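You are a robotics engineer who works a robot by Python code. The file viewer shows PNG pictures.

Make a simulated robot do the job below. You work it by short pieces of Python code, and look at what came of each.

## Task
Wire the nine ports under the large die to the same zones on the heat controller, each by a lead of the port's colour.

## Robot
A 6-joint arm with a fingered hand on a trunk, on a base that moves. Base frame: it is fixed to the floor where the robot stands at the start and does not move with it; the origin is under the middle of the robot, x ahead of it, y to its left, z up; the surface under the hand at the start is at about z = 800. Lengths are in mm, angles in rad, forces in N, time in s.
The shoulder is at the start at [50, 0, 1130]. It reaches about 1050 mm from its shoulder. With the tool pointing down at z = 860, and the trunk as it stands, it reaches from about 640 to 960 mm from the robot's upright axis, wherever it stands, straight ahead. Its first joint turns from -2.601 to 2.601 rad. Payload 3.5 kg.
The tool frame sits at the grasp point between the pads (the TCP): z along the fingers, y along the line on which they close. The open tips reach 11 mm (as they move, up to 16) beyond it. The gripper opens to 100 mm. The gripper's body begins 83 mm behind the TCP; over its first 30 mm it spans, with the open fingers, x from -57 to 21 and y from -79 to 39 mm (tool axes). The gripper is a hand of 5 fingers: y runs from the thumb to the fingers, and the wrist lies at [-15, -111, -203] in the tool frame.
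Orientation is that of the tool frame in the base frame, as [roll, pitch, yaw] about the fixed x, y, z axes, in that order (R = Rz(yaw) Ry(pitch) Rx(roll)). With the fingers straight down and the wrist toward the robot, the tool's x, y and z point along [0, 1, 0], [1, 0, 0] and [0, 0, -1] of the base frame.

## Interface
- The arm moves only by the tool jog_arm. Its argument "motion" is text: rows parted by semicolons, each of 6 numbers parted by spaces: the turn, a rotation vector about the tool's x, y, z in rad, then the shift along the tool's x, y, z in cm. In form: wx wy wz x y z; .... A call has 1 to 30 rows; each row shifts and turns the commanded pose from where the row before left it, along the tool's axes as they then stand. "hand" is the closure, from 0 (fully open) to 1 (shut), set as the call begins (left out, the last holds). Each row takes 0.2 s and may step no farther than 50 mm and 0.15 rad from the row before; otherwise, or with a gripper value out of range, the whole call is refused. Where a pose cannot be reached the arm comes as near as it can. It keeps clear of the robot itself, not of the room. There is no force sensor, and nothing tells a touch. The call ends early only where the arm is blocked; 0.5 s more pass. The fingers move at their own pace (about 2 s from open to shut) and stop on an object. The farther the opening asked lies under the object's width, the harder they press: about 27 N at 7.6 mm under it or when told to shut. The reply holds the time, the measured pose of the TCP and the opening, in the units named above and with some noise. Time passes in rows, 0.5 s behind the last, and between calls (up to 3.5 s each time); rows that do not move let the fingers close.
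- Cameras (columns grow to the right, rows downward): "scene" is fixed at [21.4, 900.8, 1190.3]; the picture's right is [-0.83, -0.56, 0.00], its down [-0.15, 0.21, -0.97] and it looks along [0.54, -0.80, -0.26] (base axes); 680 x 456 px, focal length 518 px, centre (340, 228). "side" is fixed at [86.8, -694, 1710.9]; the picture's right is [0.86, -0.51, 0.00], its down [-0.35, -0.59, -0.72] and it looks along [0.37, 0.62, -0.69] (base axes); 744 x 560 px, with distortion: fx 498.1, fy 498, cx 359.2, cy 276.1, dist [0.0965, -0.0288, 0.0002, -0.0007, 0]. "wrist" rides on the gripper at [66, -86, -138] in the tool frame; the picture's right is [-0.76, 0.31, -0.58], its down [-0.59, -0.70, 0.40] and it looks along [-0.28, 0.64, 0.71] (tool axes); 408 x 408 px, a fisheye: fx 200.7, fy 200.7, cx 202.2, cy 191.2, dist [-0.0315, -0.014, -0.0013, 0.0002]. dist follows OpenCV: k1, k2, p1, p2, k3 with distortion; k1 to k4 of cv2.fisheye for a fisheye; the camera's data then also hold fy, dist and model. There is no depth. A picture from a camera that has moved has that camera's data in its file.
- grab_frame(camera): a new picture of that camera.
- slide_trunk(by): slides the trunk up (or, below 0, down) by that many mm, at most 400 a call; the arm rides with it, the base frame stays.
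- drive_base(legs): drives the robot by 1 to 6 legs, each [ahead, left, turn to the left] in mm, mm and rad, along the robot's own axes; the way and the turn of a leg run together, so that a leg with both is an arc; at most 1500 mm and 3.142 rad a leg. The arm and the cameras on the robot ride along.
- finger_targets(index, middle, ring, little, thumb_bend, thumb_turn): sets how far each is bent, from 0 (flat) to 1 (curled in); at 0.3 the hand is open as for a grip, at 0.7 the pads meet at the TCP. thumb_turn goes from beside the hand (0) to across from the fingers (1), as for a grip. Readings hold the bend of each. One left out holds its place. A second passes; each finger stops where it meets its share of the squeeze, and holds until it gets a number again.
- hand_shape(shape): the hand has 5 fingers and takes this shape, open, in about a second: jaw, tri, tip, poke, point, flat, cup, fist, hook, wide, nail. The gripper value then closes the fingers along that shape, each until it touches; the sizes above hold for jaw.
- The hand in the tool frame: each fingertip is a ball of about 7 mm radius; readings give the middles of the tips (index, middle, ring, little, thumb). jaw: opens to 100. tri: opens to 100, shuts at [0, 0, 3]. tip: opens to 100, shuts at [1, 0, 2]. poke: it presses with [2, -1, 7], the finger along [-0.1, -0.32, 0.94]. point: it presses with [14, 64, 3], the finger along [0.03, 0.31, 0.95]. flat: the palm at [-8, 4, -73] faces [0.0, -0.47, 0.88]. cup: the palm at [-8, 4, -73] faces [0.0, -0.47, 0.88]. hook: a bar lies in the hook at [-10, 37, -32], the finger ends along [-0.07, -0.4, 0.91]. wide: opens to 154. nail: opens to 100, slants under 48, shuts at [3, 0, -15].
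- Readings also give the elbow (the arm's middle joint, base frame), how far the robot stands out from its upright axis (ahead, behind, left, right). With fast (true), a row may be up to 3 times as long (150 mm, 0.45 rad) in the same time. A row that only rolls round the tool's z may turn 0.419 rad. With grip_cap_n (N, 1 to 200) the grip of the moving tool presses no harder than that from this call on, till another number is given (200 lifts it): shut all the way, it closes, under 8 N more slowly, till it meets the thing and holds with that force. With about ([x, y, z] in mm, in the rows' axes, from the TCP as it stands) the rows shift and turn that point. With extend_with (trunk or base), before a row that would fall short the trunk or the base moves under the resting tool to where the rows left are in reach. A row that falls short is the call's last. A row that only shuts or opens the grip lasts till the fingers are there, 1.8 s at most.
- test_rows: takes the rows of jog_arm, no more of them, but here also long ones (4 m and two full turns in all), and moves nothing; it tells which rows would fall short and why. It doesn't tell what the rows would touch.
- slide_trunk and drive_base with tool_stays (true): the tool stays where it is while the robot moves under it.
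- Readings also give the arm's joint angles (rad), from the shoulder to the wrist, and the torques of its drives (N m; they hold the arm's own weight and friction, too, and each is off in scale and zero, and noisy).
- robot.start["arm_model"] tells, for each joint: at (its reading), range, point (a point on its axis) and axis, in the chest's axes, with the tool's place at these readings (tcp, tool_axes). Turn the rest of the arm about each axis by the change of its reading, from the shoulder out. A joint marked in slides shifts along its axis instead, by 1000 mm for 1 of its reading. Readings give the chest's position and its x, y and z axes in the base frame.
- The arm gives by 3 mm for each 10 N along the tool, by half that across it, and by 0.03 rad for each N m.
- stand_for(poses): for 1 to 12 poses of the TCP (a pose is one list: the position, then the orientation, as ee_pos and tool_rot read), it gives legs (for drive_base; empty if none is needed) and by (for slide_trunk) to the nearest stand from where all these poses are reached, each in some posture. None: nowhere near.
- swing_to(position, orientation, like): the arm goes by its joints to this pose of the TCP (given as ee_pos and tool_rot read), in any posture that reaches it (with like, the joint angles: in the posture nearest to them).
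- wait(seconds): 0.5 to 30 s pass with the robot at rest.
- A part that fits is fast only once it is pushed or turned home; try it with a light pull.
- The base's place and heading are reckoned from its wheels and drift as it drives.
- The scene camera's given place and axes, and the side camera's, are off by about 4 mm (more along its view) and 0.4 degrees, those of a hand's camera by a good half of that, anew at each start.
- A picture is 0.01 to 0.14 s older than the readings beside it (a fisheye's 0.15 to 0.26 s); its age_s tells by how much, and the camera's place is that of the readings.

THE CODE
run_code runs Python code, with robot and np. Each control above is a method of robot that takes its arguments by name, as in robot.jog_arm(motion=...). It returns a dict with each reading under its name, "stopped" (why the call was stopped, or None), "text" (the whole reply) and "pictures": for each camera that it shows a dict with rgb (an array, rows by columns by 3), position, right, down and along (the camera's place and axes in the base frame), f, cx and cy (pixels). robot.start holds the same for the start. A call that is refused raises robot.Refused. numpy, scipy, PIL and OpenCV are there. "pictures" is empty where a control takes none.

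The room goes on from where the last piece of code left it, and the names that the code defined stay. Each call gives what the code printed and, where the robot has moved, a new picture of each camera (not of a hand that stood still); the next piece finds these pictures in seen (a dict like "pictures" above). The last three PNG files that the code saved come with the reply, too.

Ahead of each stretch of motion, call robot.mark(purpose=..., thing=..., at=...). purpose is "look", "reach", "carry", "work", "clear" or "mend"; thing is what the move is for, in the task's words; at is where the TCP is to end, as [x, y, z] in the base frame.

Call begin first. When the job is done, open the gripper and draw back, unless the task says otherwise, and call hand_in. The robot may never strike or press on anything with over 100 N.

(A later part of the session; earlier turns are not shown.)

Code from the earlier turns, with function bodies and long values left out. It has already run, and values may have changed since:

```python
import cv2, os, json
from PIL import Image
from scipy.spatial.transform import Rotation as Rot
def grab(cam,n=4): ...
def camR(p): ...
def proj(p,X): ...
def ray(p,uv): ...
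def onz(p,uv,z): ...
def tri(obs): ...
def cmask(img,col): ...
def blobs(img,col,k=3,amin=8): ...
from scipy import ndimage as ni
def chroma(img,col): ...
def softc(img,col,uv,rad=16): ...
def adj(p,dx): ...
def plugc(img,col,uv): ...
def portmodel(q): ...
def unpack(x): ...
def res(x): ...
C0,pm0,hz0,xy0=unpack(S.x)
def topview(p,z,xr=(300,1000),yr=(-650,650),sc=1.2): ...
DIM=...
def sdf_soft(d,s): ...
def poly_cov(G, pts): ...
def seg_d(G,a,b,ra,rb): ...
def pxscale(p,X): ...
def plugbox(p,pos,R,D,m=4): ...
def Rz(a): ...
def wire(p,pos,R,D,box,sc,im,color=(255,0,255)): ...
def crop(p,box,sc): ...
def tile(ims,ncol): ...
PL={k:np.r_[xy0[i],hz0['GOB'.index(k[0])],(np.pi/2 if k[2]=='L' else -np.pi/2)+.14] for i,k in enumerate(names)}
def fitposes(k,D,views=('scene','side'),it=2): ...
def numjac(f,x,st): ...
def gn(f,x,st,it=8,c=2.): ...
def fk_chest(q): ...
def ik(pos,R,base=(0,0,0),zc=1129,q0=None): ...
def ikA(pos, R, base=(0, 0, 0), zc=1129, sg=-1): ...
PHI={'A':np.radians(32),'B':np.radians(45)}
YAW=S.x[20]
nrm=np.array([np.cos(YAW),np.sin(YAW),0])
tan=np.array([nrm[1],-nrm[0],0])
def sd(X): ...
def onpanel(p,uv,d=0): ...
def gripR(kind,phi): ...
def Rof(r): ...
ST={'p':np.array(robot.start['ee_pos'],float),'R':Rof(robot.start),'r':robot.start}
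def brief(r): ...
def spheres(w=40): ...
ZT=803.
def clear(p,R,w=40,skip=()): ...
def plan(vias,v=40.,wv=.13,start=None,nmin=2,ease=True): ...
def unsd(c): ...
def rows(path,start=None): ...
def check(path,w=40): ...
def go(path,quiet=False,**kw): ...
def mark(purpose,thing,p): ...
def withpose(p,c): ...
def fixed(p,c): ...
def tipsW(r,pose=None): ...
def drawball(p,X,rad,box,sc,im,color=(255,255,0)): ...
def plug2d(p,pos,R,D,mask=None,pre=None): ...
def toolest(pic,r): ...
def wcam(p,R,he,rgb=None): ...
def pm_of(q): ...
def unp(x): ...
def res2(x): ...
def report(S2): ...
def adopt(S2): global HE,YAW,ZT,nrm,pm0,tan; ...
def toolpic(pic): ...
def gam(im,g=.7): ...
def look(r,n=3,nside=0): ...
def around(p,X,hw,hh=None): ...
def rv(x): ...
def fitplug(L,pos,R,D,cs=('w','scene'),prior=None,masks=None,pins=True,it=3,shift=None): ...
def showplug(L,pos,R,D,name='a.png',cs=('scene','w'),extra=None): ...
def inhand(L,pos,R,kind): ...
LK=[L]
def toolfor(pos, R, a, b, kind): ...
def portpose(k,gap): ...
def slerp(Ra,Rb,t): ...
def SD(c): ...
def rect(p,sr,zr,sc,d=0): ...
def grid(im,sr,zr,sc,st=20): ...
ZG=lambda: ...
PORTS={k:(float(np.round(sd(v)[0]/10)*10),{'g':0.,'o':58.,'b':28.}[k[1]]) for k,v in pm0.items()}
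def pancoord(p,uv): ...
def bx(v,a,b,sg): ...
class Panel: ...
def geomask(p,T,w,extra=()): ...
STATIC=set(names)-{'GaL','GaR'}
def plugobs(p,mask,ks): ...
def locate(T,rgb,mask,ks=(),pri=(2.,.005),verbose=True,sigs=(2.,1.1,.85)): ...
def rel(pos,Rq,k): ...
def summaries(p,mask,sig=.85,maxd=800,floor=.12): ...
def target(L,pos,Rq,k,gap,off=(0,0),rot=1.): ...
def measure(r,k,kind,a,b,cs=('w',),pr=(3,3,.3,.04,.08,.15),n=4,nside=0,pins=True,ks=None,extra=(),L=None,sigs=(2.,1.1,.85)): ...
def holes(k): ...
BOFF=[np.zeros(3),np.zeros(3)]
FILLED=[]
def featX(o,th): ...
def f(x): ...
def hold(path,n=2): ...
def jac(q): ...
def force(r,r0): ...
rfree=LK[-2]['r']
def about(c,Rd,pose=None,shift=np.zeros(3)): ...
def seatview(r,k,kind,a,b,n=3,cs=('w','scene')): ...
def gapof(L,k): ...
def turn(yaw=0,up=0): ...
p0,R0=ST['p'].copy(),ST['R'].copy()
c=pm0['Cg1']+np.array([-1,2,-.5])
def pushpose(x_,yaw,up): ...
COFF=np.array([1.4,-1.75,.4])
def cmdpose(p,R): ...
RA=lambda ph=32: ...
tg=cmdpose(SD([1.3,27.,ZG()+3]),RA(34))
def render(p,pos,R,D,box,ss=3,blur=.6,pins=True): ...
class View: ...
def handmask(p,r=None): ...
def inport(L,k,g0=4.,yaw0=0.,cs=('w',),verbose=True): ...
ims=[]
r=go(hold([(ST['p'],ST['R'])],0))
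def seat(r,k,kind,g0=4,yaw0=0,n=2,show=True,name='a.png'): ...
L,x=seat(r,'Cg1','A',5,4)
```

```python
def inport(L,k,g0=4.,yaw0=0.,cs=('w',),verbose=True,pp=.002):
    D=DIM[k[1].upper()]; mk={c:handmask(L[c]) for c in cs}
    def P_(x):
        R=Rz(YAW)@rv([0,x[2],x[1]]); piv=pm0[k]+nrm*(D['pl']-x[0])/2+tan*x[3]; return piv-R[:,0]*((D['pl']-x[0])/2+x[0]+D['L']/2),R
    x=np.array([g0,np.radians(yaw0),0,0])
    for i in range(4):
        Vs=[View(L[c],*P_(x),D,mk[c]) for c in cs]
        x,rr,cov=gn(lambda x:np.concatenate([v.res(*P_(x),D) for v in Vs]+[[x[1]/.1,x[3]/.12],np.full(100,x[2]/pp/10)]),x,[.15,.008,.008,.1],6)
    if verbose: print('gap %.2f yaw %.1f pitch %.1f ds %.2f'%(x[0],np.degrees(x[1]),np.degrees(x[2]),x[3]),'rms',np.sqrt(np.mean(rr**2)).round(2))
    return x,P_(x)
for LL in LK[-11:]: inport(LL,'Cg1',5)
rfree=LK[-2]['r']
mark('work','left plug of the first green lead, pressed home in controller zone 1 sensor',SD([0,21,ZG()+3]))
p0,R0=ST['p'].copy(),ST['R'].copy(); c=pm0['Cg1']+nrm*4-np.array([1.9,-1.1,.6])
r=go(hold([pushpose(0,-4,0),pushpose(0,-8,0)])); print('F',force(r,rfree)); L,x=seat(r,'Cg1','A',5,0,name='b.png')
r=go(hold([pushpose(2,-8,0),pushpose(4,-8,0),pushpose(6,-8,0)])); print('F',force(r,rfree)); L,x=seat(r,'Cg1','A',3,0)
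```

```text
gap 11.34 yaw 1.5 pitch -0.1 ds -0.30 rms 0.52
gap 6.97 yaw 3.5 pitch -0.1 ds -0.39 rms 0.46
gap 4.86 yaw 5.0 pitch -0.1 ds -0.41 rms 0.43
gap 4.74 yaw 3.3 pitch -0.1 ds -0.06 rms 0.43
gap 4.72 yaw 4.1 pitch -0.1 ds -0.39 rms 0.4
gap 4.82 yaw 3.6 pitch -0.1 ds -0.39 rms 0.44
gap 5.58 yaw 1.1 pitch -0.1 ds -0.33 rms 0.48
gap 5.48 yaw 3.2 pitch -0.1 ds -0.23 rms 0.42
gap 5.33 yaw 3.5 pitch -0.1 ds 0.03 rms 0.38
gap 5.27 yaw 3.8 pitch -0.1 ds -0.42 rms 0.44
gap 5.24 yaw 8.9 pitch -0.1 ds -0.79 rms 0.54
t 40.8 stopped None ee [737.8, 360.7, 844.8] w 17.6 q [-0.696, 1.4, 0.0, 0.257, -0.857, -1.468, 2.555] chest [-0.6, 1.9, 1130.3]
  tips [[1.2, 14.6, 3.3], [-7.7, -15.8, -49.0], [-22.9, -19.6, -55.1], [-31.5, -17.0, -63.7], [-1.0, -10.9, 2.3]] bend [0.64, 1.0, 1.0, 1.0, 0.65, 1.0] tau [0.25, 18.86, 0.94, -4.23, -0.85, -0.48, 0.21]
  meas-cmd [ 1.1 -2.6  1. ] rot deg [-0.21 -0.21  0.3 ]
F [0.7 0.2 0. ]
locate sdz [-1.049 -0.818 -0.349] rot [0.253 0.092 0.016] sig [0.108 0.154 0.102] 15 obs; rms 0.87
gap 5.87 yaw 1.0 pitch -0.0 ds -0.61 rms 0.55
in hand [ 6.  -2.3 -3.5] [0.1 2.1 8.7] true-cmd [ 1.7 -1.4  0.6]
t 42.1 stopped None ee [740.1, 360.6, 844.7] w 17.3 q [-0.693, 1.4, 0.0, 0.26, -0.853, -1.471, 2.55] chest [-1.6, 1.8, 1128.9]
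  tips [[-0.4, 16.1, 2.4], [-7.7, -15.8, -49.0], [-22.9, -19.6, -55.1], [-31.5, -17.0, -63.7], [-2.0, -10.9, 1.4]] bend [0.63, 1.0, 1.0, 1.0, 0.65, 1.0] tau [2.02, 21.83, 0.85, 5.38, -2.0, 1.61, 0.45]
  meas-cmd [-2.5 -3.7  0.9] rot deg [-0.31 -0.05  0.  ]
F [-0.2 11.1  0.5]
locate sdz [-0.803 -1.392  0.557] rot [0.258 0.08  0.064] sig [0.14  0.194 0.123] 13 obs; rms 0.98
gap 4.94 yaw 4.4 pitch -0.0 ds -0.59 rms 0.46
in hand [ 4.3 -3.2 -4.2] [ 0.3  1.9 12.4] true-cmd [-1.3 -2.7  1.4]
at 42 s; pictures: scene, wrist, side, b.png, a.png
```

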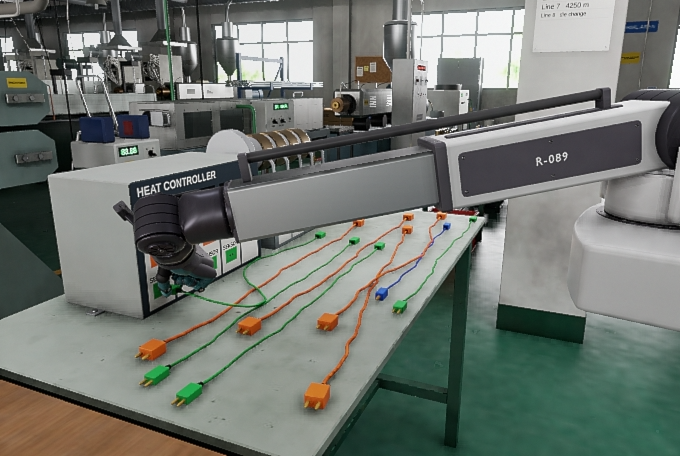

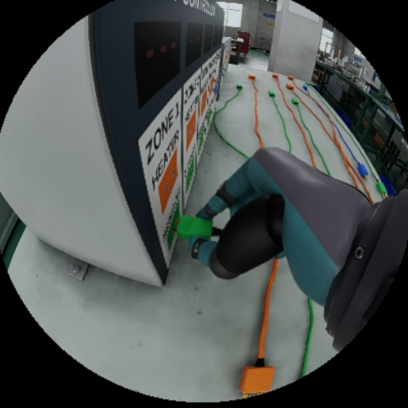

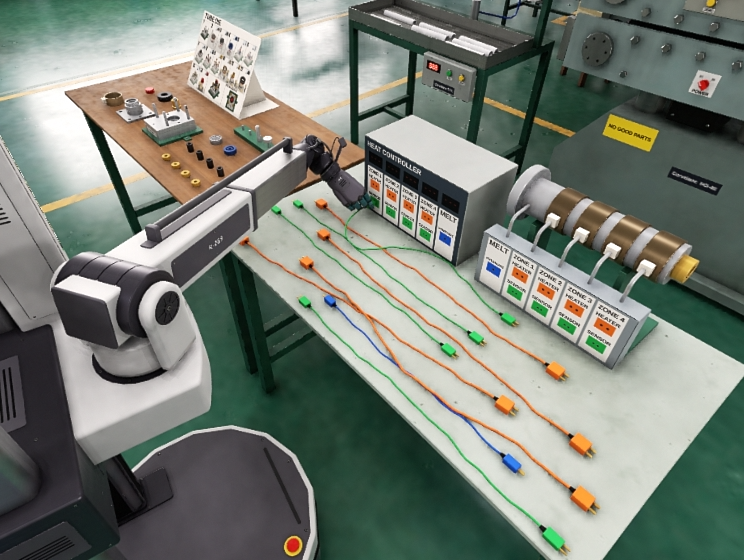

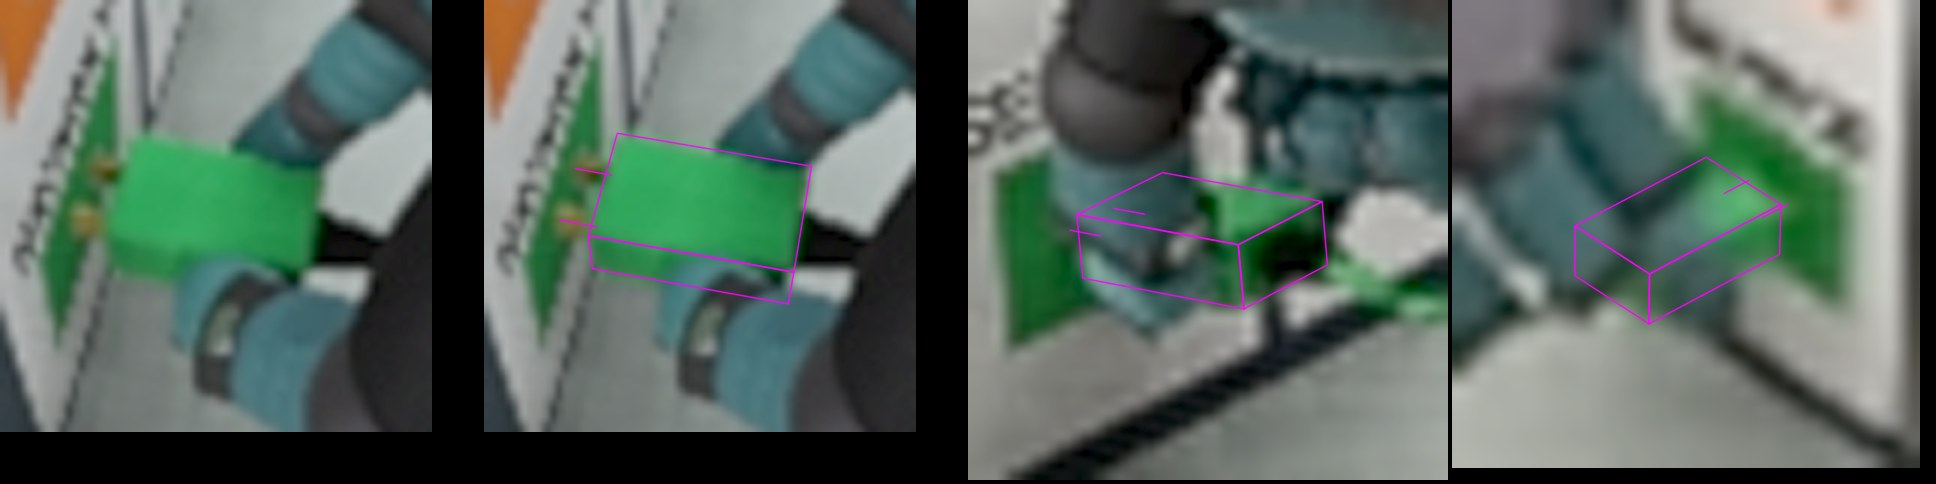

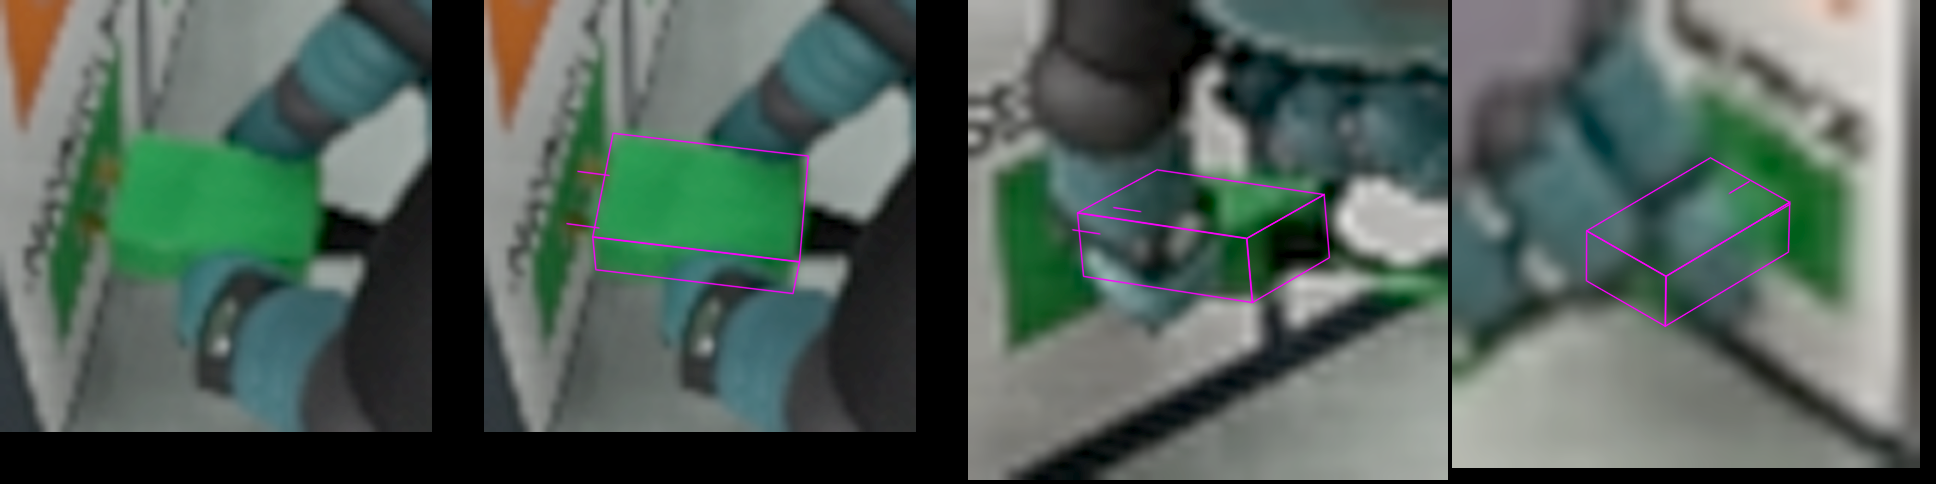

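```python
def pp_(x_,sh): p,R=pushpose(x_,-8,0); return p+tan*sh+[0,0,-.05*x_],R
for step in ([(8.5,-1.2),(11,-2.2)],[(13,-2.7),(15,-3.2)]):
    r=go(hold([pp_(*s_) for s_ in step])); F=force(r,rfree); print('F',F); L,x=seat(r,'Cg1','A',3,0,name='a.png' if step[0][0]>10 else 'b.png')
    if x[0]<1.5: break
```

```text
t 43.0 stopped None ee [745.1, 363.0, 844.1] w 17.3 q [-0.691, 1.401, 0.0, 0.265, -0.853, -1.473, 2.548] chest [-1.6, 1.7, 1128.9]
  tips [[-0.4, 16.1, 2.4], [-7.7, -15.8, -49.0], [-22.9, -19.6, -55.1], [-31.5, -17.0, -63.7], [-2.0, -10.9, 1.4]] bend [0.63, 1.0, 1.0, 1.0, 0.65, 1.0] tau [1.8, 23.79, 0.76, 8.3, -2.3, 2.26, 0.5]
  meas-cmd [-2.  -4.4  0.8] rot deg [-0.17  0.07  0.04]
F [-1.5 13.9  1.8]
locate sdz [-0.626 -0.21   1.188] rot [0.168 0.09  0.02 ] sig [0.145 0.226 0.135] 10 obs; rms 1.19
gap 0.81 yaw 3.6 pitch -0.0 ds -1.09 rms 0.47
in hand [ 4.3 -3.5 -4.2] [ 0.2  1.8 11.5] true-cmd [-1.9 -3.7  2. ]
at 43 s; pictures: scene, wrist, side, b.png
```

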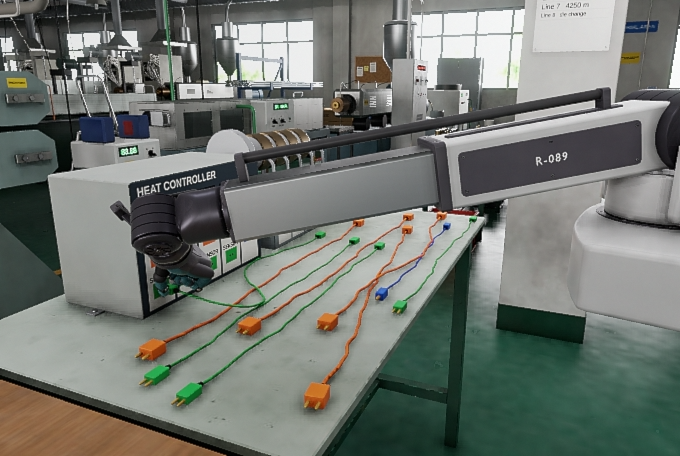

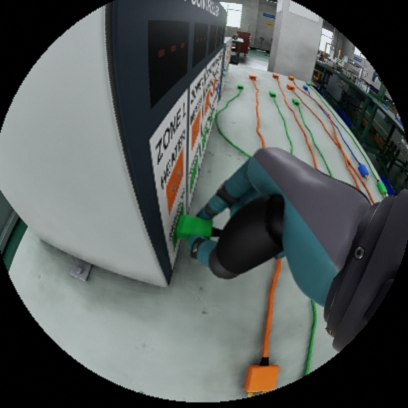

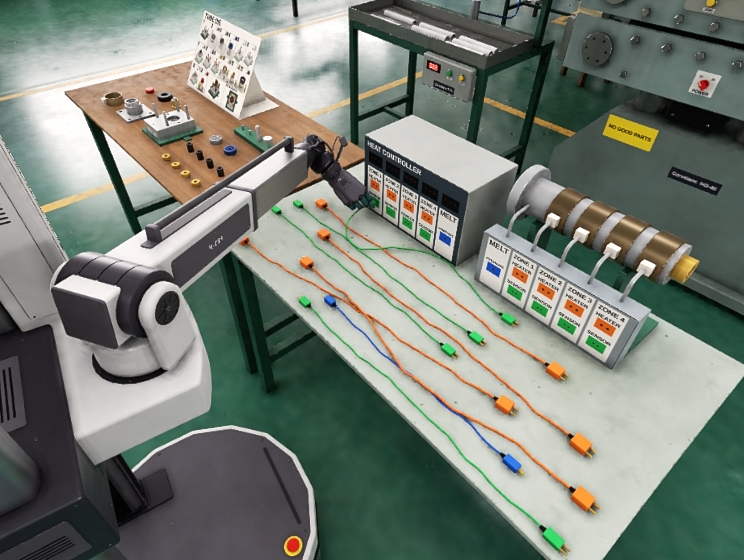

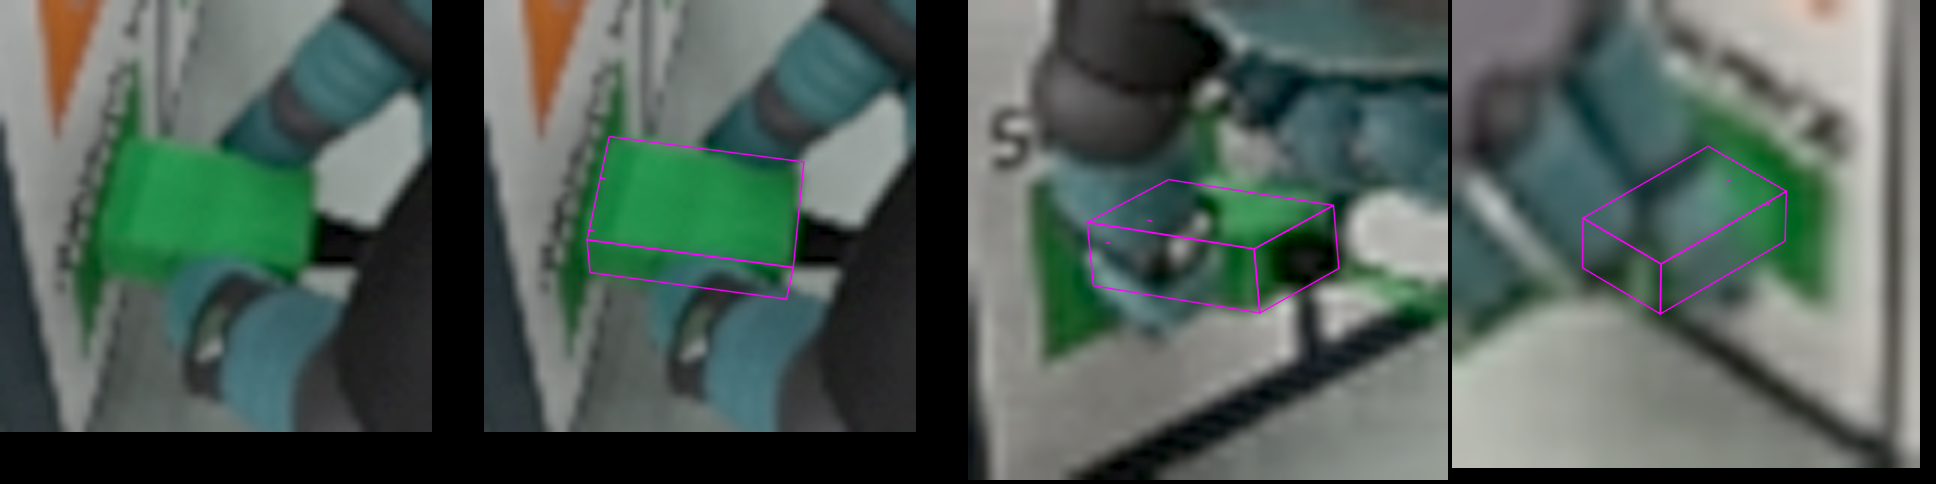

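```python
r=go(hold([pp_(12.5,-2.8),pp_(14,-3.2)])); print('F',force(r,rfree)); L,x=seat(r,'Cg1','A',0,2,name='b.png')
r=go(hold([pp_(10,-2.2),pp_(6,-1.5),pp_(2.,-1.)])); print('F',force(r,rfree)); L,x=seat(r,'Cg1','A',0,2)
```

```text
t 44.2 stopped None ee [747.7, 364.3, 844.3] w 16.5 q [-0.691, 1.403, 0.0, 0.269, -0.853, -1.477, 2.55] chest [-1.8, 1.7, 1128.9]
  tips [[0.0, 17.7, 4.3], [-7.7, -15.8, -49.0], [-22.9, -19.6, -55.1], [-31.5, -17.0, -63.7], [-3.7, -9.1, 0.6]] bend [0.6, 1.0, 1.0, 1.0, 0.66, 1.0] tau [2.05, 23.36, 0.71, 8.69, -2.36, 2.47, 0.44]
  meas-cmd [-2.2 -4.6  1.2] rot deg [-0.22  0.02 -0.33]
F [-1.3 14.6  1.3]
locate sdz [-0.963 -0.217  0.881] rot [0.062 0.045 0.112] sig [0.142 0.24  0.151] 8 obs; rms 0.46
gap 0.44 yaw 1.0 pitch -0.1 ds -0.10 rms 0.49
in hand [ 2.  -5.  -4.1] [0.3 1.8 9.3] true-cmd [-2.2 -3.6  2.1]
t 45.3 stopped None ee [742.3, 362.1, 844.1] w 17.5 q [-0.695, 1.4, 0.0, 0.26, -0.859, -1.464, 2.553] chest [-0.1, 2.5, 1128.9]
  tips [[1.7, 15.1, 2.9], [-7.7, -15.8, -49.0], [-22.9, -19.6, -55.1], [-31.5, -17.0, -63.7], [-0.4, -11.4, 0.9]] bend [0.64, 1.0, 1.0, 1.0, 0.65, 1.0] tau [-2.58, 16.4, 0.89, -10.48, 0.15, -1.86, 0.02]
  meas-cmd [ 3.8 -2.5  0.4] rot deg [-0.06 -0.32  0.45]
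F [-0.5 -8.  -0.6]
locate sdz [-0.962 -1.271 -0.185] rot [ 0.121  0.08  -0.098] sig [0.111 0.172 0.116] 12 obs; rms 0.88
gap 0.73 yaw 1.1 pitch -0.1 ds -0.47 rms 0.5
in hand [ 6.1 -2.9 -3. ] [0.1 2.1 8.8] true-cmd [ 4.9 -1.3  0.2]
at 45 s; pictures: scene, wrist, side, b.png, a.png
```

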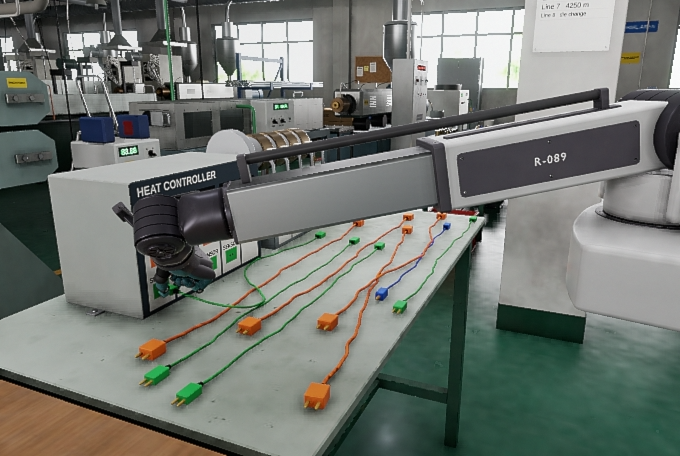

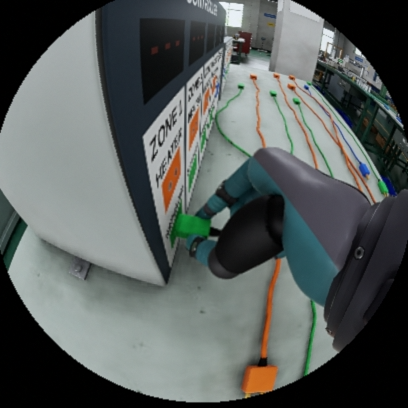

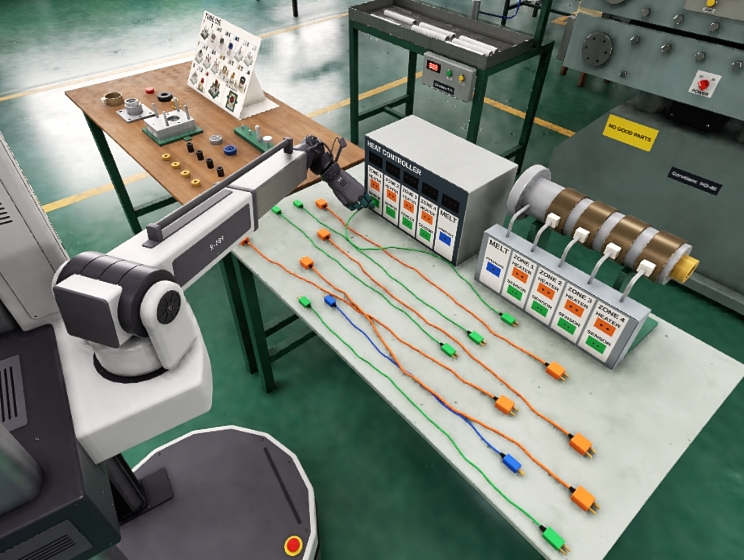

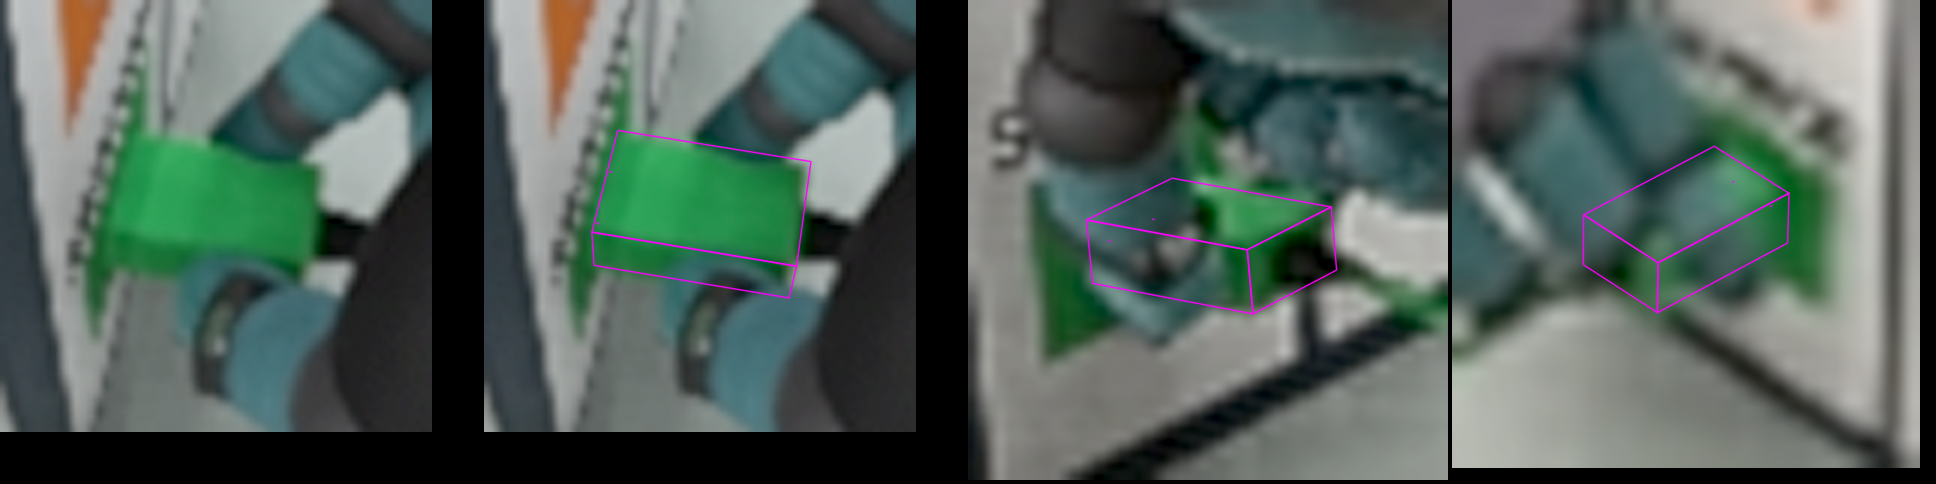

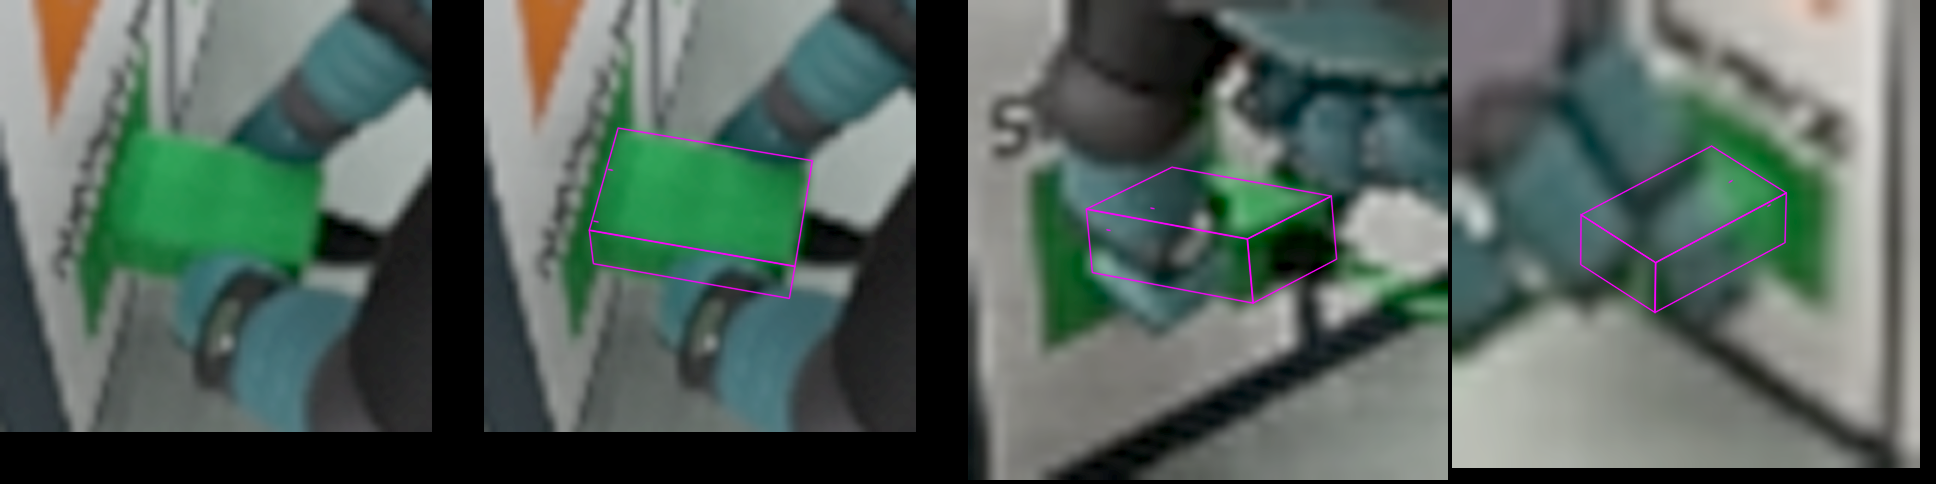

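```python
FILLED.append('Cg1'); PHI['A']=np.radians(34); COFF=np.array([1.4,-1.5,.4]); STATIC-={'GbL'}
def refit(k,Lk=None,cs=('scene','side'),n=2,show=False):
    """pose of a plug on the table from the fixed cameras"""
    Lk=Lk or {c:fixed(grab(c,n),c) for c in cs}; D=DIM[k[0]]; x=PL[k][[0,1,3]].copy(); z=ZT+D['H']/2
    for i in range(3):
        Vs=[View(Lk[c],np.r_[x[:2],z],Rz(x[2]),D,handmask(Lk[c])) for c in cs]
        x=gn(lambda x:np.concatenate([v.res(np.r_[x[:2],z],Rz(x[2]),D) for v in Vs]),x,[.2,.2,.01],5)[0]
    old=PL[k].copy(); PL[k]=np.r_[x[:2],z,x[2]]; print(k,'moved',(PL[k]-old)[:2].round(1),np.degrees(x[2]-old[3]).round(1),'now',sd(PL[k]).round(1),np.degrees(x[2]-YAW).round(1))
    if show: showplug(Lk,PL[k][:3],Rz(x[2]),D,cs=cs,name=show)
    return Lk
AF={'A':6.5,'B':6.5}
def grasppose(k,kind,g=None):
    g=PL[k] if g is None else g; Rp=Rz(g[3]); p=g[:3]-AF[kind]*Rp[:,0]-(1. if kind=='A' else -1.)*Rp[:,1]; p[2]=ZT+(10.5 if k[0]=='G' else 11.2)
    return p,Rp@gripR(kind,PHI[kind])
def ontable(r,k,kind,name='a.png',cs=('w','scene')):
    """plug on the table as the wrist camera sees it; gives its place in the grip frame"""
    L=look(r,2,2 if 'side' in cs else 0); LK.append(L); D=DIM[k[0]]
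    Te=(ST['p']+COFF,ST['R']); g=PL[k]; L['T']=Te; L['w']=wcam(*Te,HE,L['w']['rgb'])
    pos,Rq,x,sg=fitplug(L,g[:3],Rz(g[3]),D,cs=('w',),prior=[6,6,.02,.001,.001,.3]); a,b=inhand(L,pos,Rq,kind)
    pos2,Rq2,x2,sg2=fitplug(L,pos,Rq,D,cs=('w',),prior=[6,6,6,.001,.001,.3]); a2,b2=inhand(L,pos2,Rq2,kind)
    print('plug in grip frame',a.round(1),np.degrees(b).round(1),'| free depth',a2.round(1)); showplug(L,pos,Rq,D,name=name,cs=cs)
    L['plug']=(pos,Rq); L['k']=k; return L,a,b
refit('GbL')
mark('clear','left plug of the first green lead',SD([0,45,880]))
r=go([pp_(5,-1.),pp_(6,-1.),pp_(6,-1.)],hand=.66,quiet=True)
gp,gR=cmdpose(*grasppose('GbL','A'))
mark('reach','left plug of the second green lead',gp)
path=plan([(SD([-8,42,878]),slerp(ST['R'],gR,.08)),(SD([-110,125,895]),slerp(ST['R'],gR,.75)),(gp+[0,0,28],gR),(gp,gR)],v=32)
if check(path,36):
    r=go(hold(path,1)); L,a,b=ontable(r,'GbL','A')
```

```text
GbL moved [0.2 0.1] 0.4 now [-183.2  154.5  805.5] 89.6
17 rows; clearance {'ctl': (18.1, 0, 0), 'table': (1.4, 0, 16)} every row is in reach
t 50.3 stopped None ee [582.3, 507.7, 811.4] w 34.7 q [-0.688, 1.302, 0.0, 0.115, 0.202, -0.469, 0.585] chest [-0.7, 1.3, 1129.6]
  tips [[0.3, 24.6, 4.3], [-8.9, -12.5, -32.3], [-23.8, -17.0, -42.1], [-32.9, -14.9, -48.0], [1.0, -24.0, 2.7]] bend [0.56, 0.91, 0.93, 0.96, 0.57, 1.0] tau [0.13, 13.74, 0.89, -5.38, 0.1, 0.21, 0.07]
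  meas-cmd [ 0.9 -4.   0.8] rot deg [ 0.    0.17 -0.17]
plug in grip frame [ 6.9 -0.6 -5.5] [-0.   0.   0.6] | free depth [ 6.9 -0.6 -5.5]
at 50 s; pictures: scene, wrist, side, a.png
```

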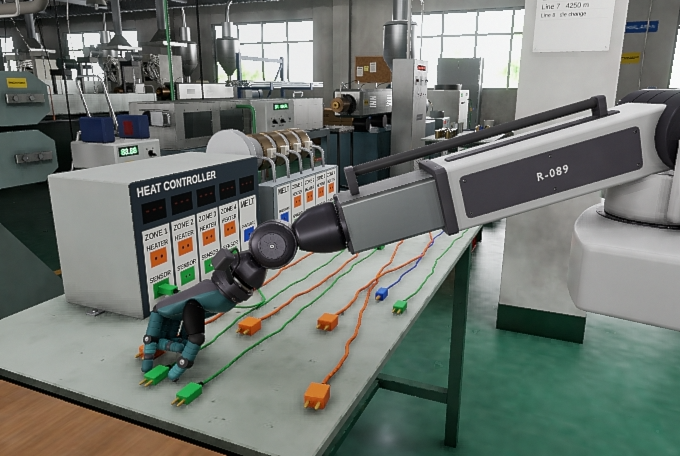

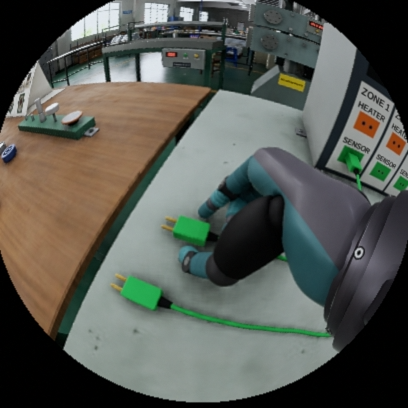

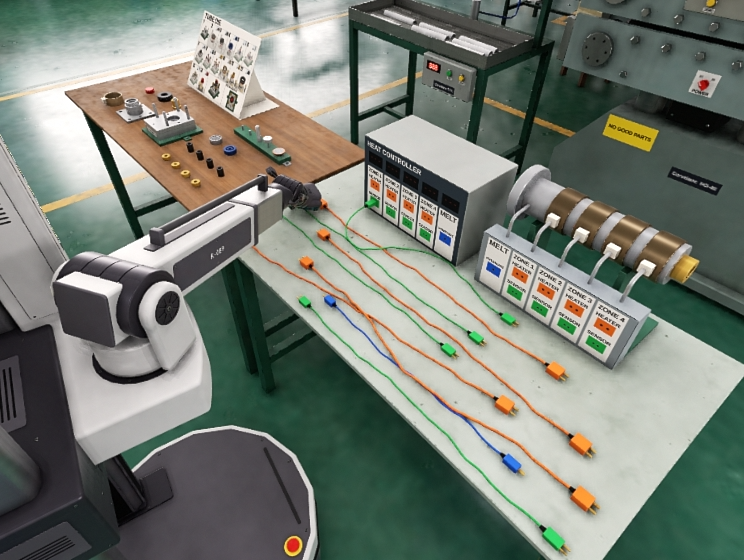

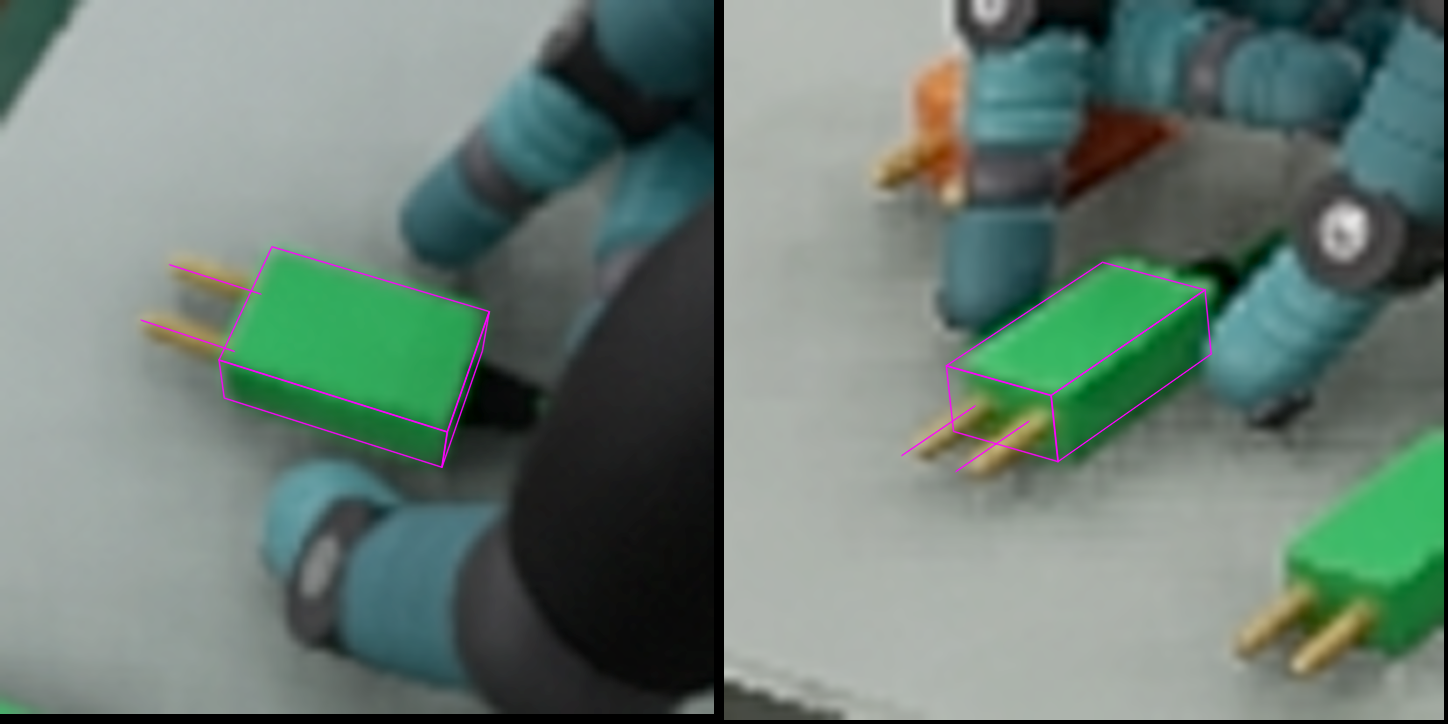

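```python
def close(k,kind,cs=('w','scene'),name='b.png'):
    r=go([(ST['p'],ST['R'])]*2,hand=1.,quiet=True); print('closed w',r['width'],r['fingertips'][0],r['fingertips'][4])
    L,a,b=ontable(r,k,kind,name=name,cs=cs); return r,L,a,b
r,L,a,b=close('GbL','A'); rfree=None
def prepose(k,kind,a,b,d=9.):
    return cmdpose(*toolfor(*portpose(k,DIM[k[1].upper()]['pl']+d),a,b,kind))
pe,Re=prepose('Cg2','A',a,b); p0,R0=ST['p'].copy(),ST['R'].copy(); c0=sd(p0)
mark('carry','left plug of the second green lead, to controller zone 2 sensor',pe)
path=plan([(p0+[0,0,25]+tan*6,R0),(SD([-90,150,895]),slerp(R0,Re,.3)),(SD([45,105,885]),slerp(R0,Re,.85)),(pe-nrm*14+[0,0,2],Re),(pe,Re)],v=32)
if 14<r['width']+5 and check(path,18):
    r=go(hold(path)); rfree=r
    L,pos,Rq,a,b=measure(r,'Cg2','A',a,b,cs=('w',),n=2,nside=2,pr=(3,3,.1,.005,.01,.15))
    pos2,Rq2,x,sg=fitplug(L,pos,Rq,DIM['G'],cs=('w','scene'),prior=[3,3,3,.05,.1,.1]); print('free:',rel(pos2,Rq2,'Cg2'),sg)
    print('true-cmd',L['T'][0]-ST['p']); showplug(L,pos,Rq,DIM['G'],cs=('w','scene','side'),extra=holes('Cg2'))
```

```text
closed w 20.0 [1.2, 15.0, 2.7] [1.8, -12.6, 2.2]
plug in grip frame [ 6.8 -2.2 -5.5] [ 0.  -0.  -0.2] | free depth [ 6.8 -2.2 -5.5]
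16 rows; clearance {'ctl': (36.0, 4, 15), 'table': (16.7, 0, 0)} every row is in reach
t 55.8 stopped None ee [733.0, 284.7, 847.2] w 13.8 q [-0.604, 1.386, 0.0, 0.187, -0.867, -1.292, 2.41] chest [-0.2, 1.6, 1129.5]
  tips [[1.2, 15.0, 2.7], [-8.2, -15.3, -48.9], [-23.0, -20.0, -55.8], [-32.4, -17.0, -63.0], [2.3, -14.4, 2.0]] bend [0.63, 1.0, 1.0, 1.0, 0.65, 1.0] tau [-0.37, 16.93, 0.94, -4.62, -0.93, -0.18, 0.25]
  meas-cmd [ 0.7 -5.6  0.9] rot deg [-0.26  0.21 -0.03]
locate sdz [-1.928 -1.031 -0.751] rot [ 0.117  0.079 -0.147] sig [0.063 0.054 0.061] 31 obs; rms 0.65
in hand [ 7.22 -1.   -5.5 ] [ 0.2  0.1 -1.5] sig [0.07 0.12 0.1  0.01 0.01 0.01]
pin tip ds 1.55 d 9.04 dz -0.50; roll/pitch/yaw [ 0.1  0.4 -1.4]
free: pin tip ds 1.19 d 9.12 dz 0.08; roll/pitch/yaw [ 3.  -0.3 -1. ] [0.129 0.229 0.351 0.015 0.013 0.009]
true-cmd [ 1.378 -3.553  0.127]
at 56 s; pictures: scene, wrist, side, b.png
```

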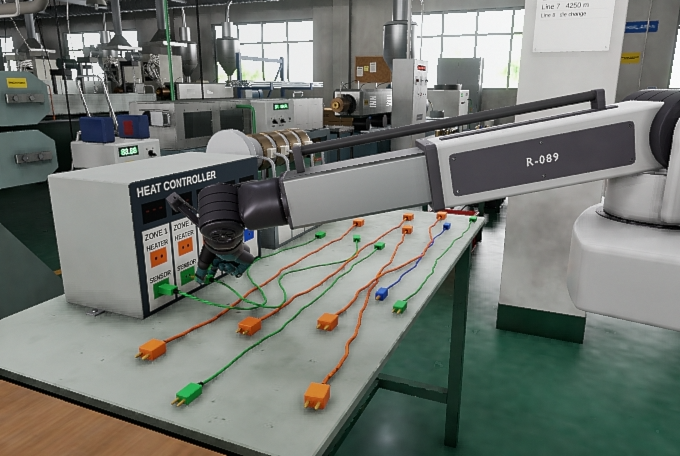

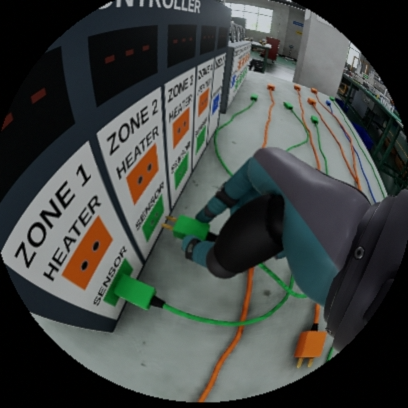

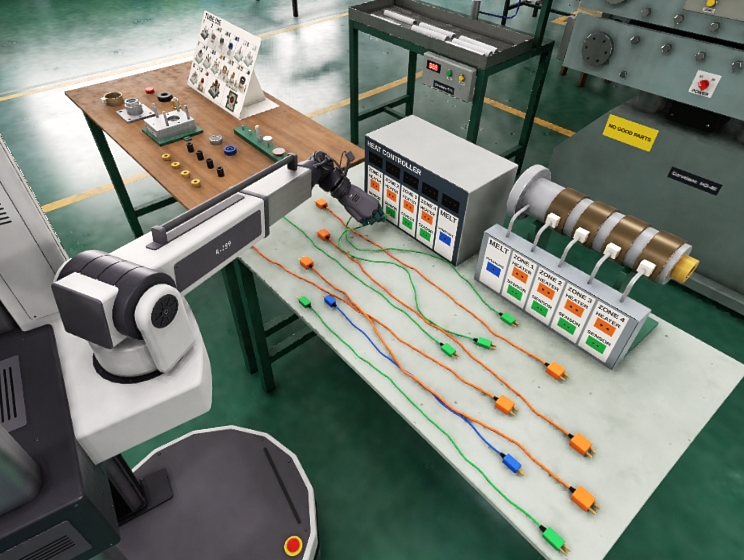

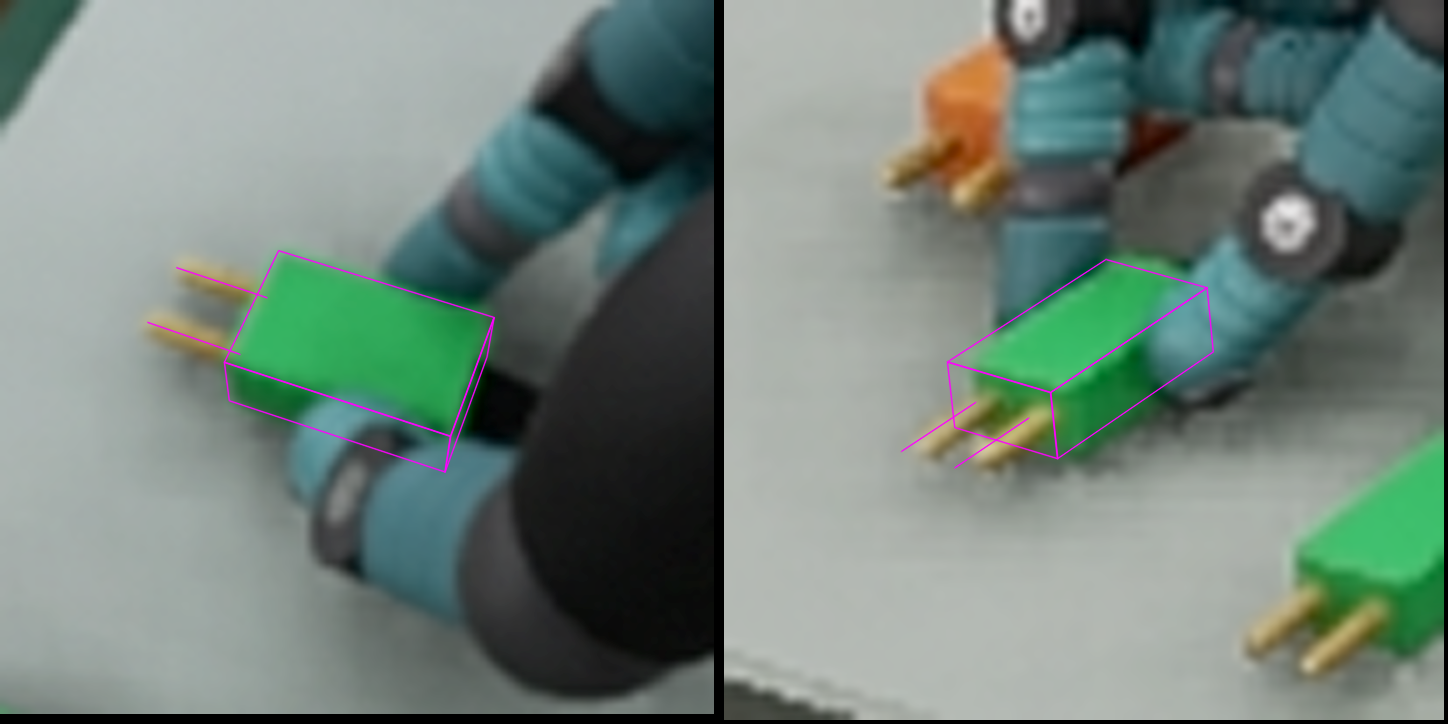

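View /workdir/runs/start0/a.png

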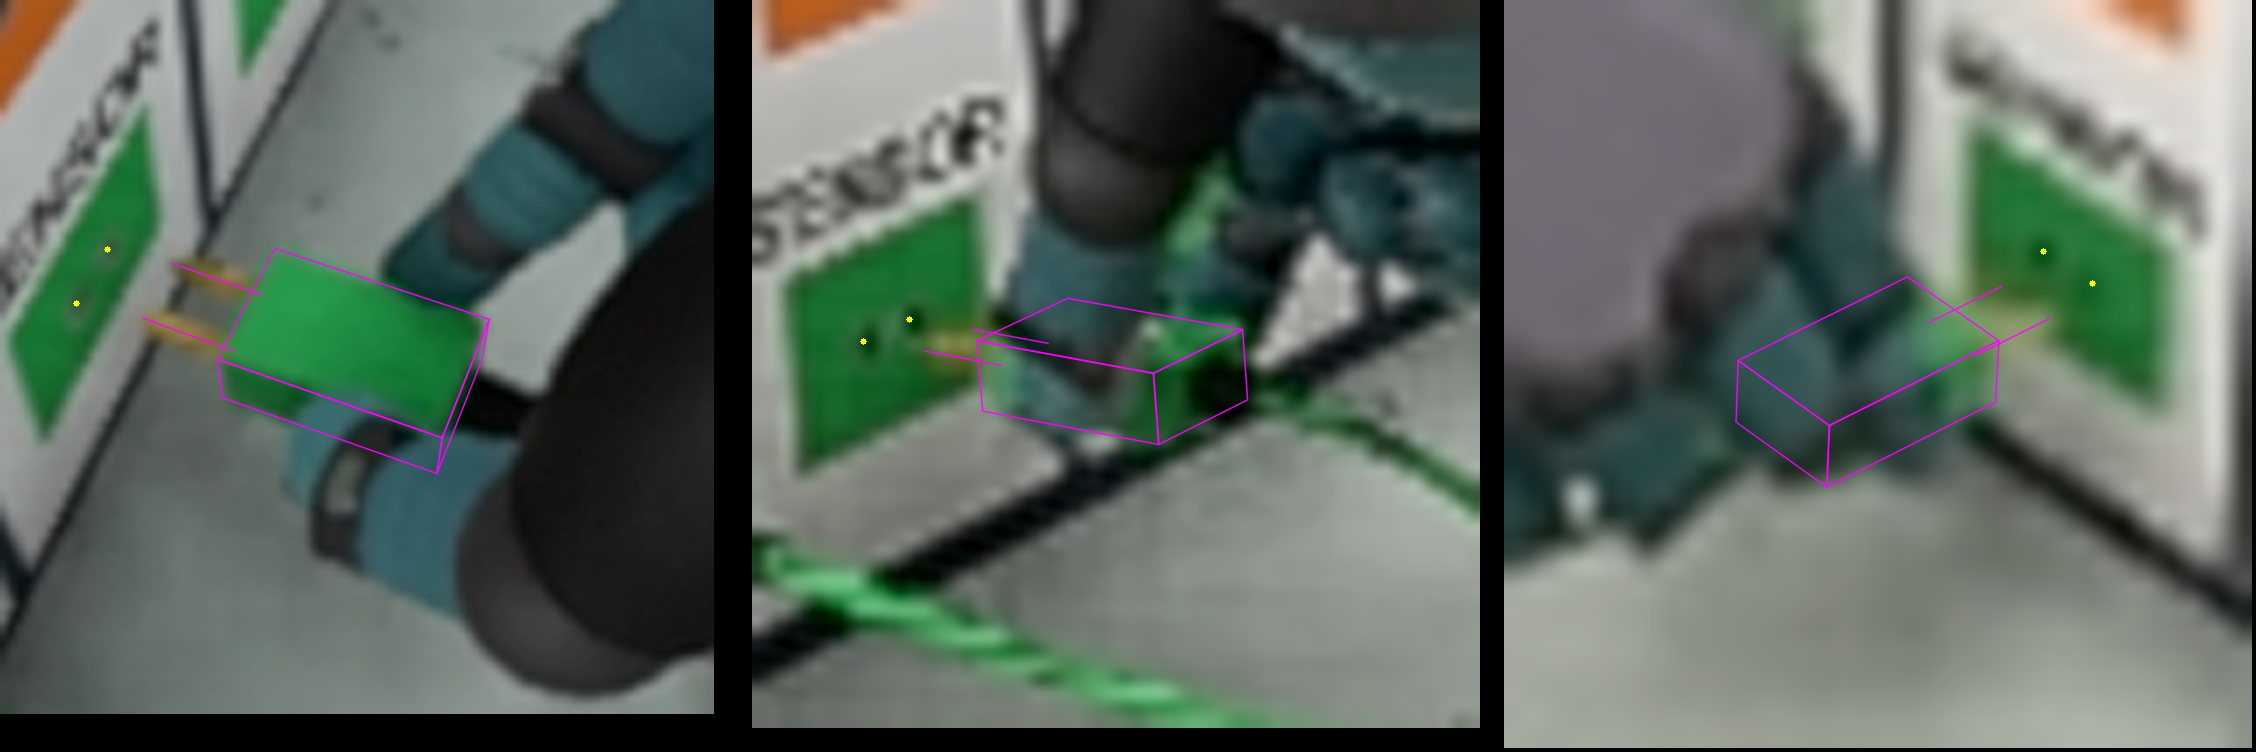

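```python
def showplug(L,pos,R,D,name='a.png',cs=('scene','w'),extra=None):
    ims=[]
    for c in cs:
        k=pxscale(L[c],pos); hw=int(42*k)+2; sc=max(int((620 if len(cs)>2 else 680)/(2*hw)),1)
        b=around(L[c],pos,hw); im=gam(crop(L[c],b,sc),.8); wire(L[c],pos,R,D,b,sc,im)
        if extra: extra(L[c],b,sc,im)
        ims.append(im)
    Image.fromarray(tile(ims,len(ims))).save(name)
STATIC-={'GbR'}
class Push:
    """commanded poses along port k's axis; u = how far the pin tips would be in with nothing giving"""
    def __init__(s,L,pos,Rq,k,kind,off=(0,0),rot=(0,0,0),yaw=0.,side=.17,down=.05):
        s.k=k; s.kind=kind; D=DIM[k[1].upper()]; s.pl=D['pl']
        e=Rot.from_matrix(Rz(YAW).T@Rq).as_rotvec(); Rd=rv(Rz(YAW)@(-e*np.array(rot)+[0,0,np.radians(yaw)]))
        tip0=pos+Rq[:,0]*(D['L']/2+D['pl']); tip=pm0[k]+tan*off[0]+[0,0,off[1]]; Tl=L['T']
        s.p=L['cmd'][0]+(tip+Rd@(Tl[0]-tip0))-Tl[0]; s.R=Rd@L['cmd'][1]; s.d0=sd(tip0)[1]; s.sg=-1 if kind=='A' else 1; s.side=side; s.down=down; s.adj=np.zeros(3)
    def at(s,u,ds=0.,dz=0.):
        w=max(u-3,0); return (s.p+nrm*u+tan*(s.sg*s.side*w+ds)+[0,0,-s.down*w+dz]+s.adj,s.R)
    def run(s,us,ds=0.,dz=0.,n=2):
        r=go(hold([s.at(u,ds,dz) for u in us],n),quiet=True); s.u=us[-1]; print('u',us[-1],'F',force(r,rfree),'tips',r['fingertips'][0],r['fingertips'][4]); return r
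PU=Push(L,pos,Rq,'Cg2','A',off=(.15,-.2))
mark('work','left plug of the second green lead, into controller zone 2 sensor',PU.at(13.3)[0])
r=PU.run([-5.5,-2,1,4,7,10,13]); L,x=seat(r,'Cg2','A',4,0,name='b.png')
if abs(np.degrees(x[1])-1)<3.5 and x[0]<7:
    r=PU.run([15.5,18,20.5]); L,x=seat(r,'Cg2','A',1,0)
```

```text
u 13 F [-3.2 11.4  0.7] tips [1.2, 15.0, 2.7] [1.7, -12.2, 2.2]
locate sdz [-0.1   -1.94  -0.209] rot [ 0.143  0.137 -0.048] sig [0.058 0.064 0.06 ] 21 obs; rms 0.68
gap 4.97 yaw 0.8 pitch -0.0 ds -0.10 rms 0.42
in hand [ 5.4 -3.  -6.9] [ 0.2 -0.4  1. ] true-cmd [-1.4 -4.5  2. ]
u 20.5 F [-5.1 16.6  0.1] tips [0.1, 16.0, 3.5] [-0.9, -11.1, 0.6]
locate sdz [-2.478 -1.135 -0.84 ] rot [0.073 0.212 0.047] sig [0.057 0.067 0.062] 21 obs; rms 0.8
gap 0.64 yaw -0.6 pitch -0.0 ds -0.01 rms 0.4
in hand [ 3.6 -3.1 -6. ] [ 0.3 -0.5 -0.2] true-cmd [-2.5 -5.4  1.5]
at 59 s; pictures: scene, wrist, side, b.png, a.png
```

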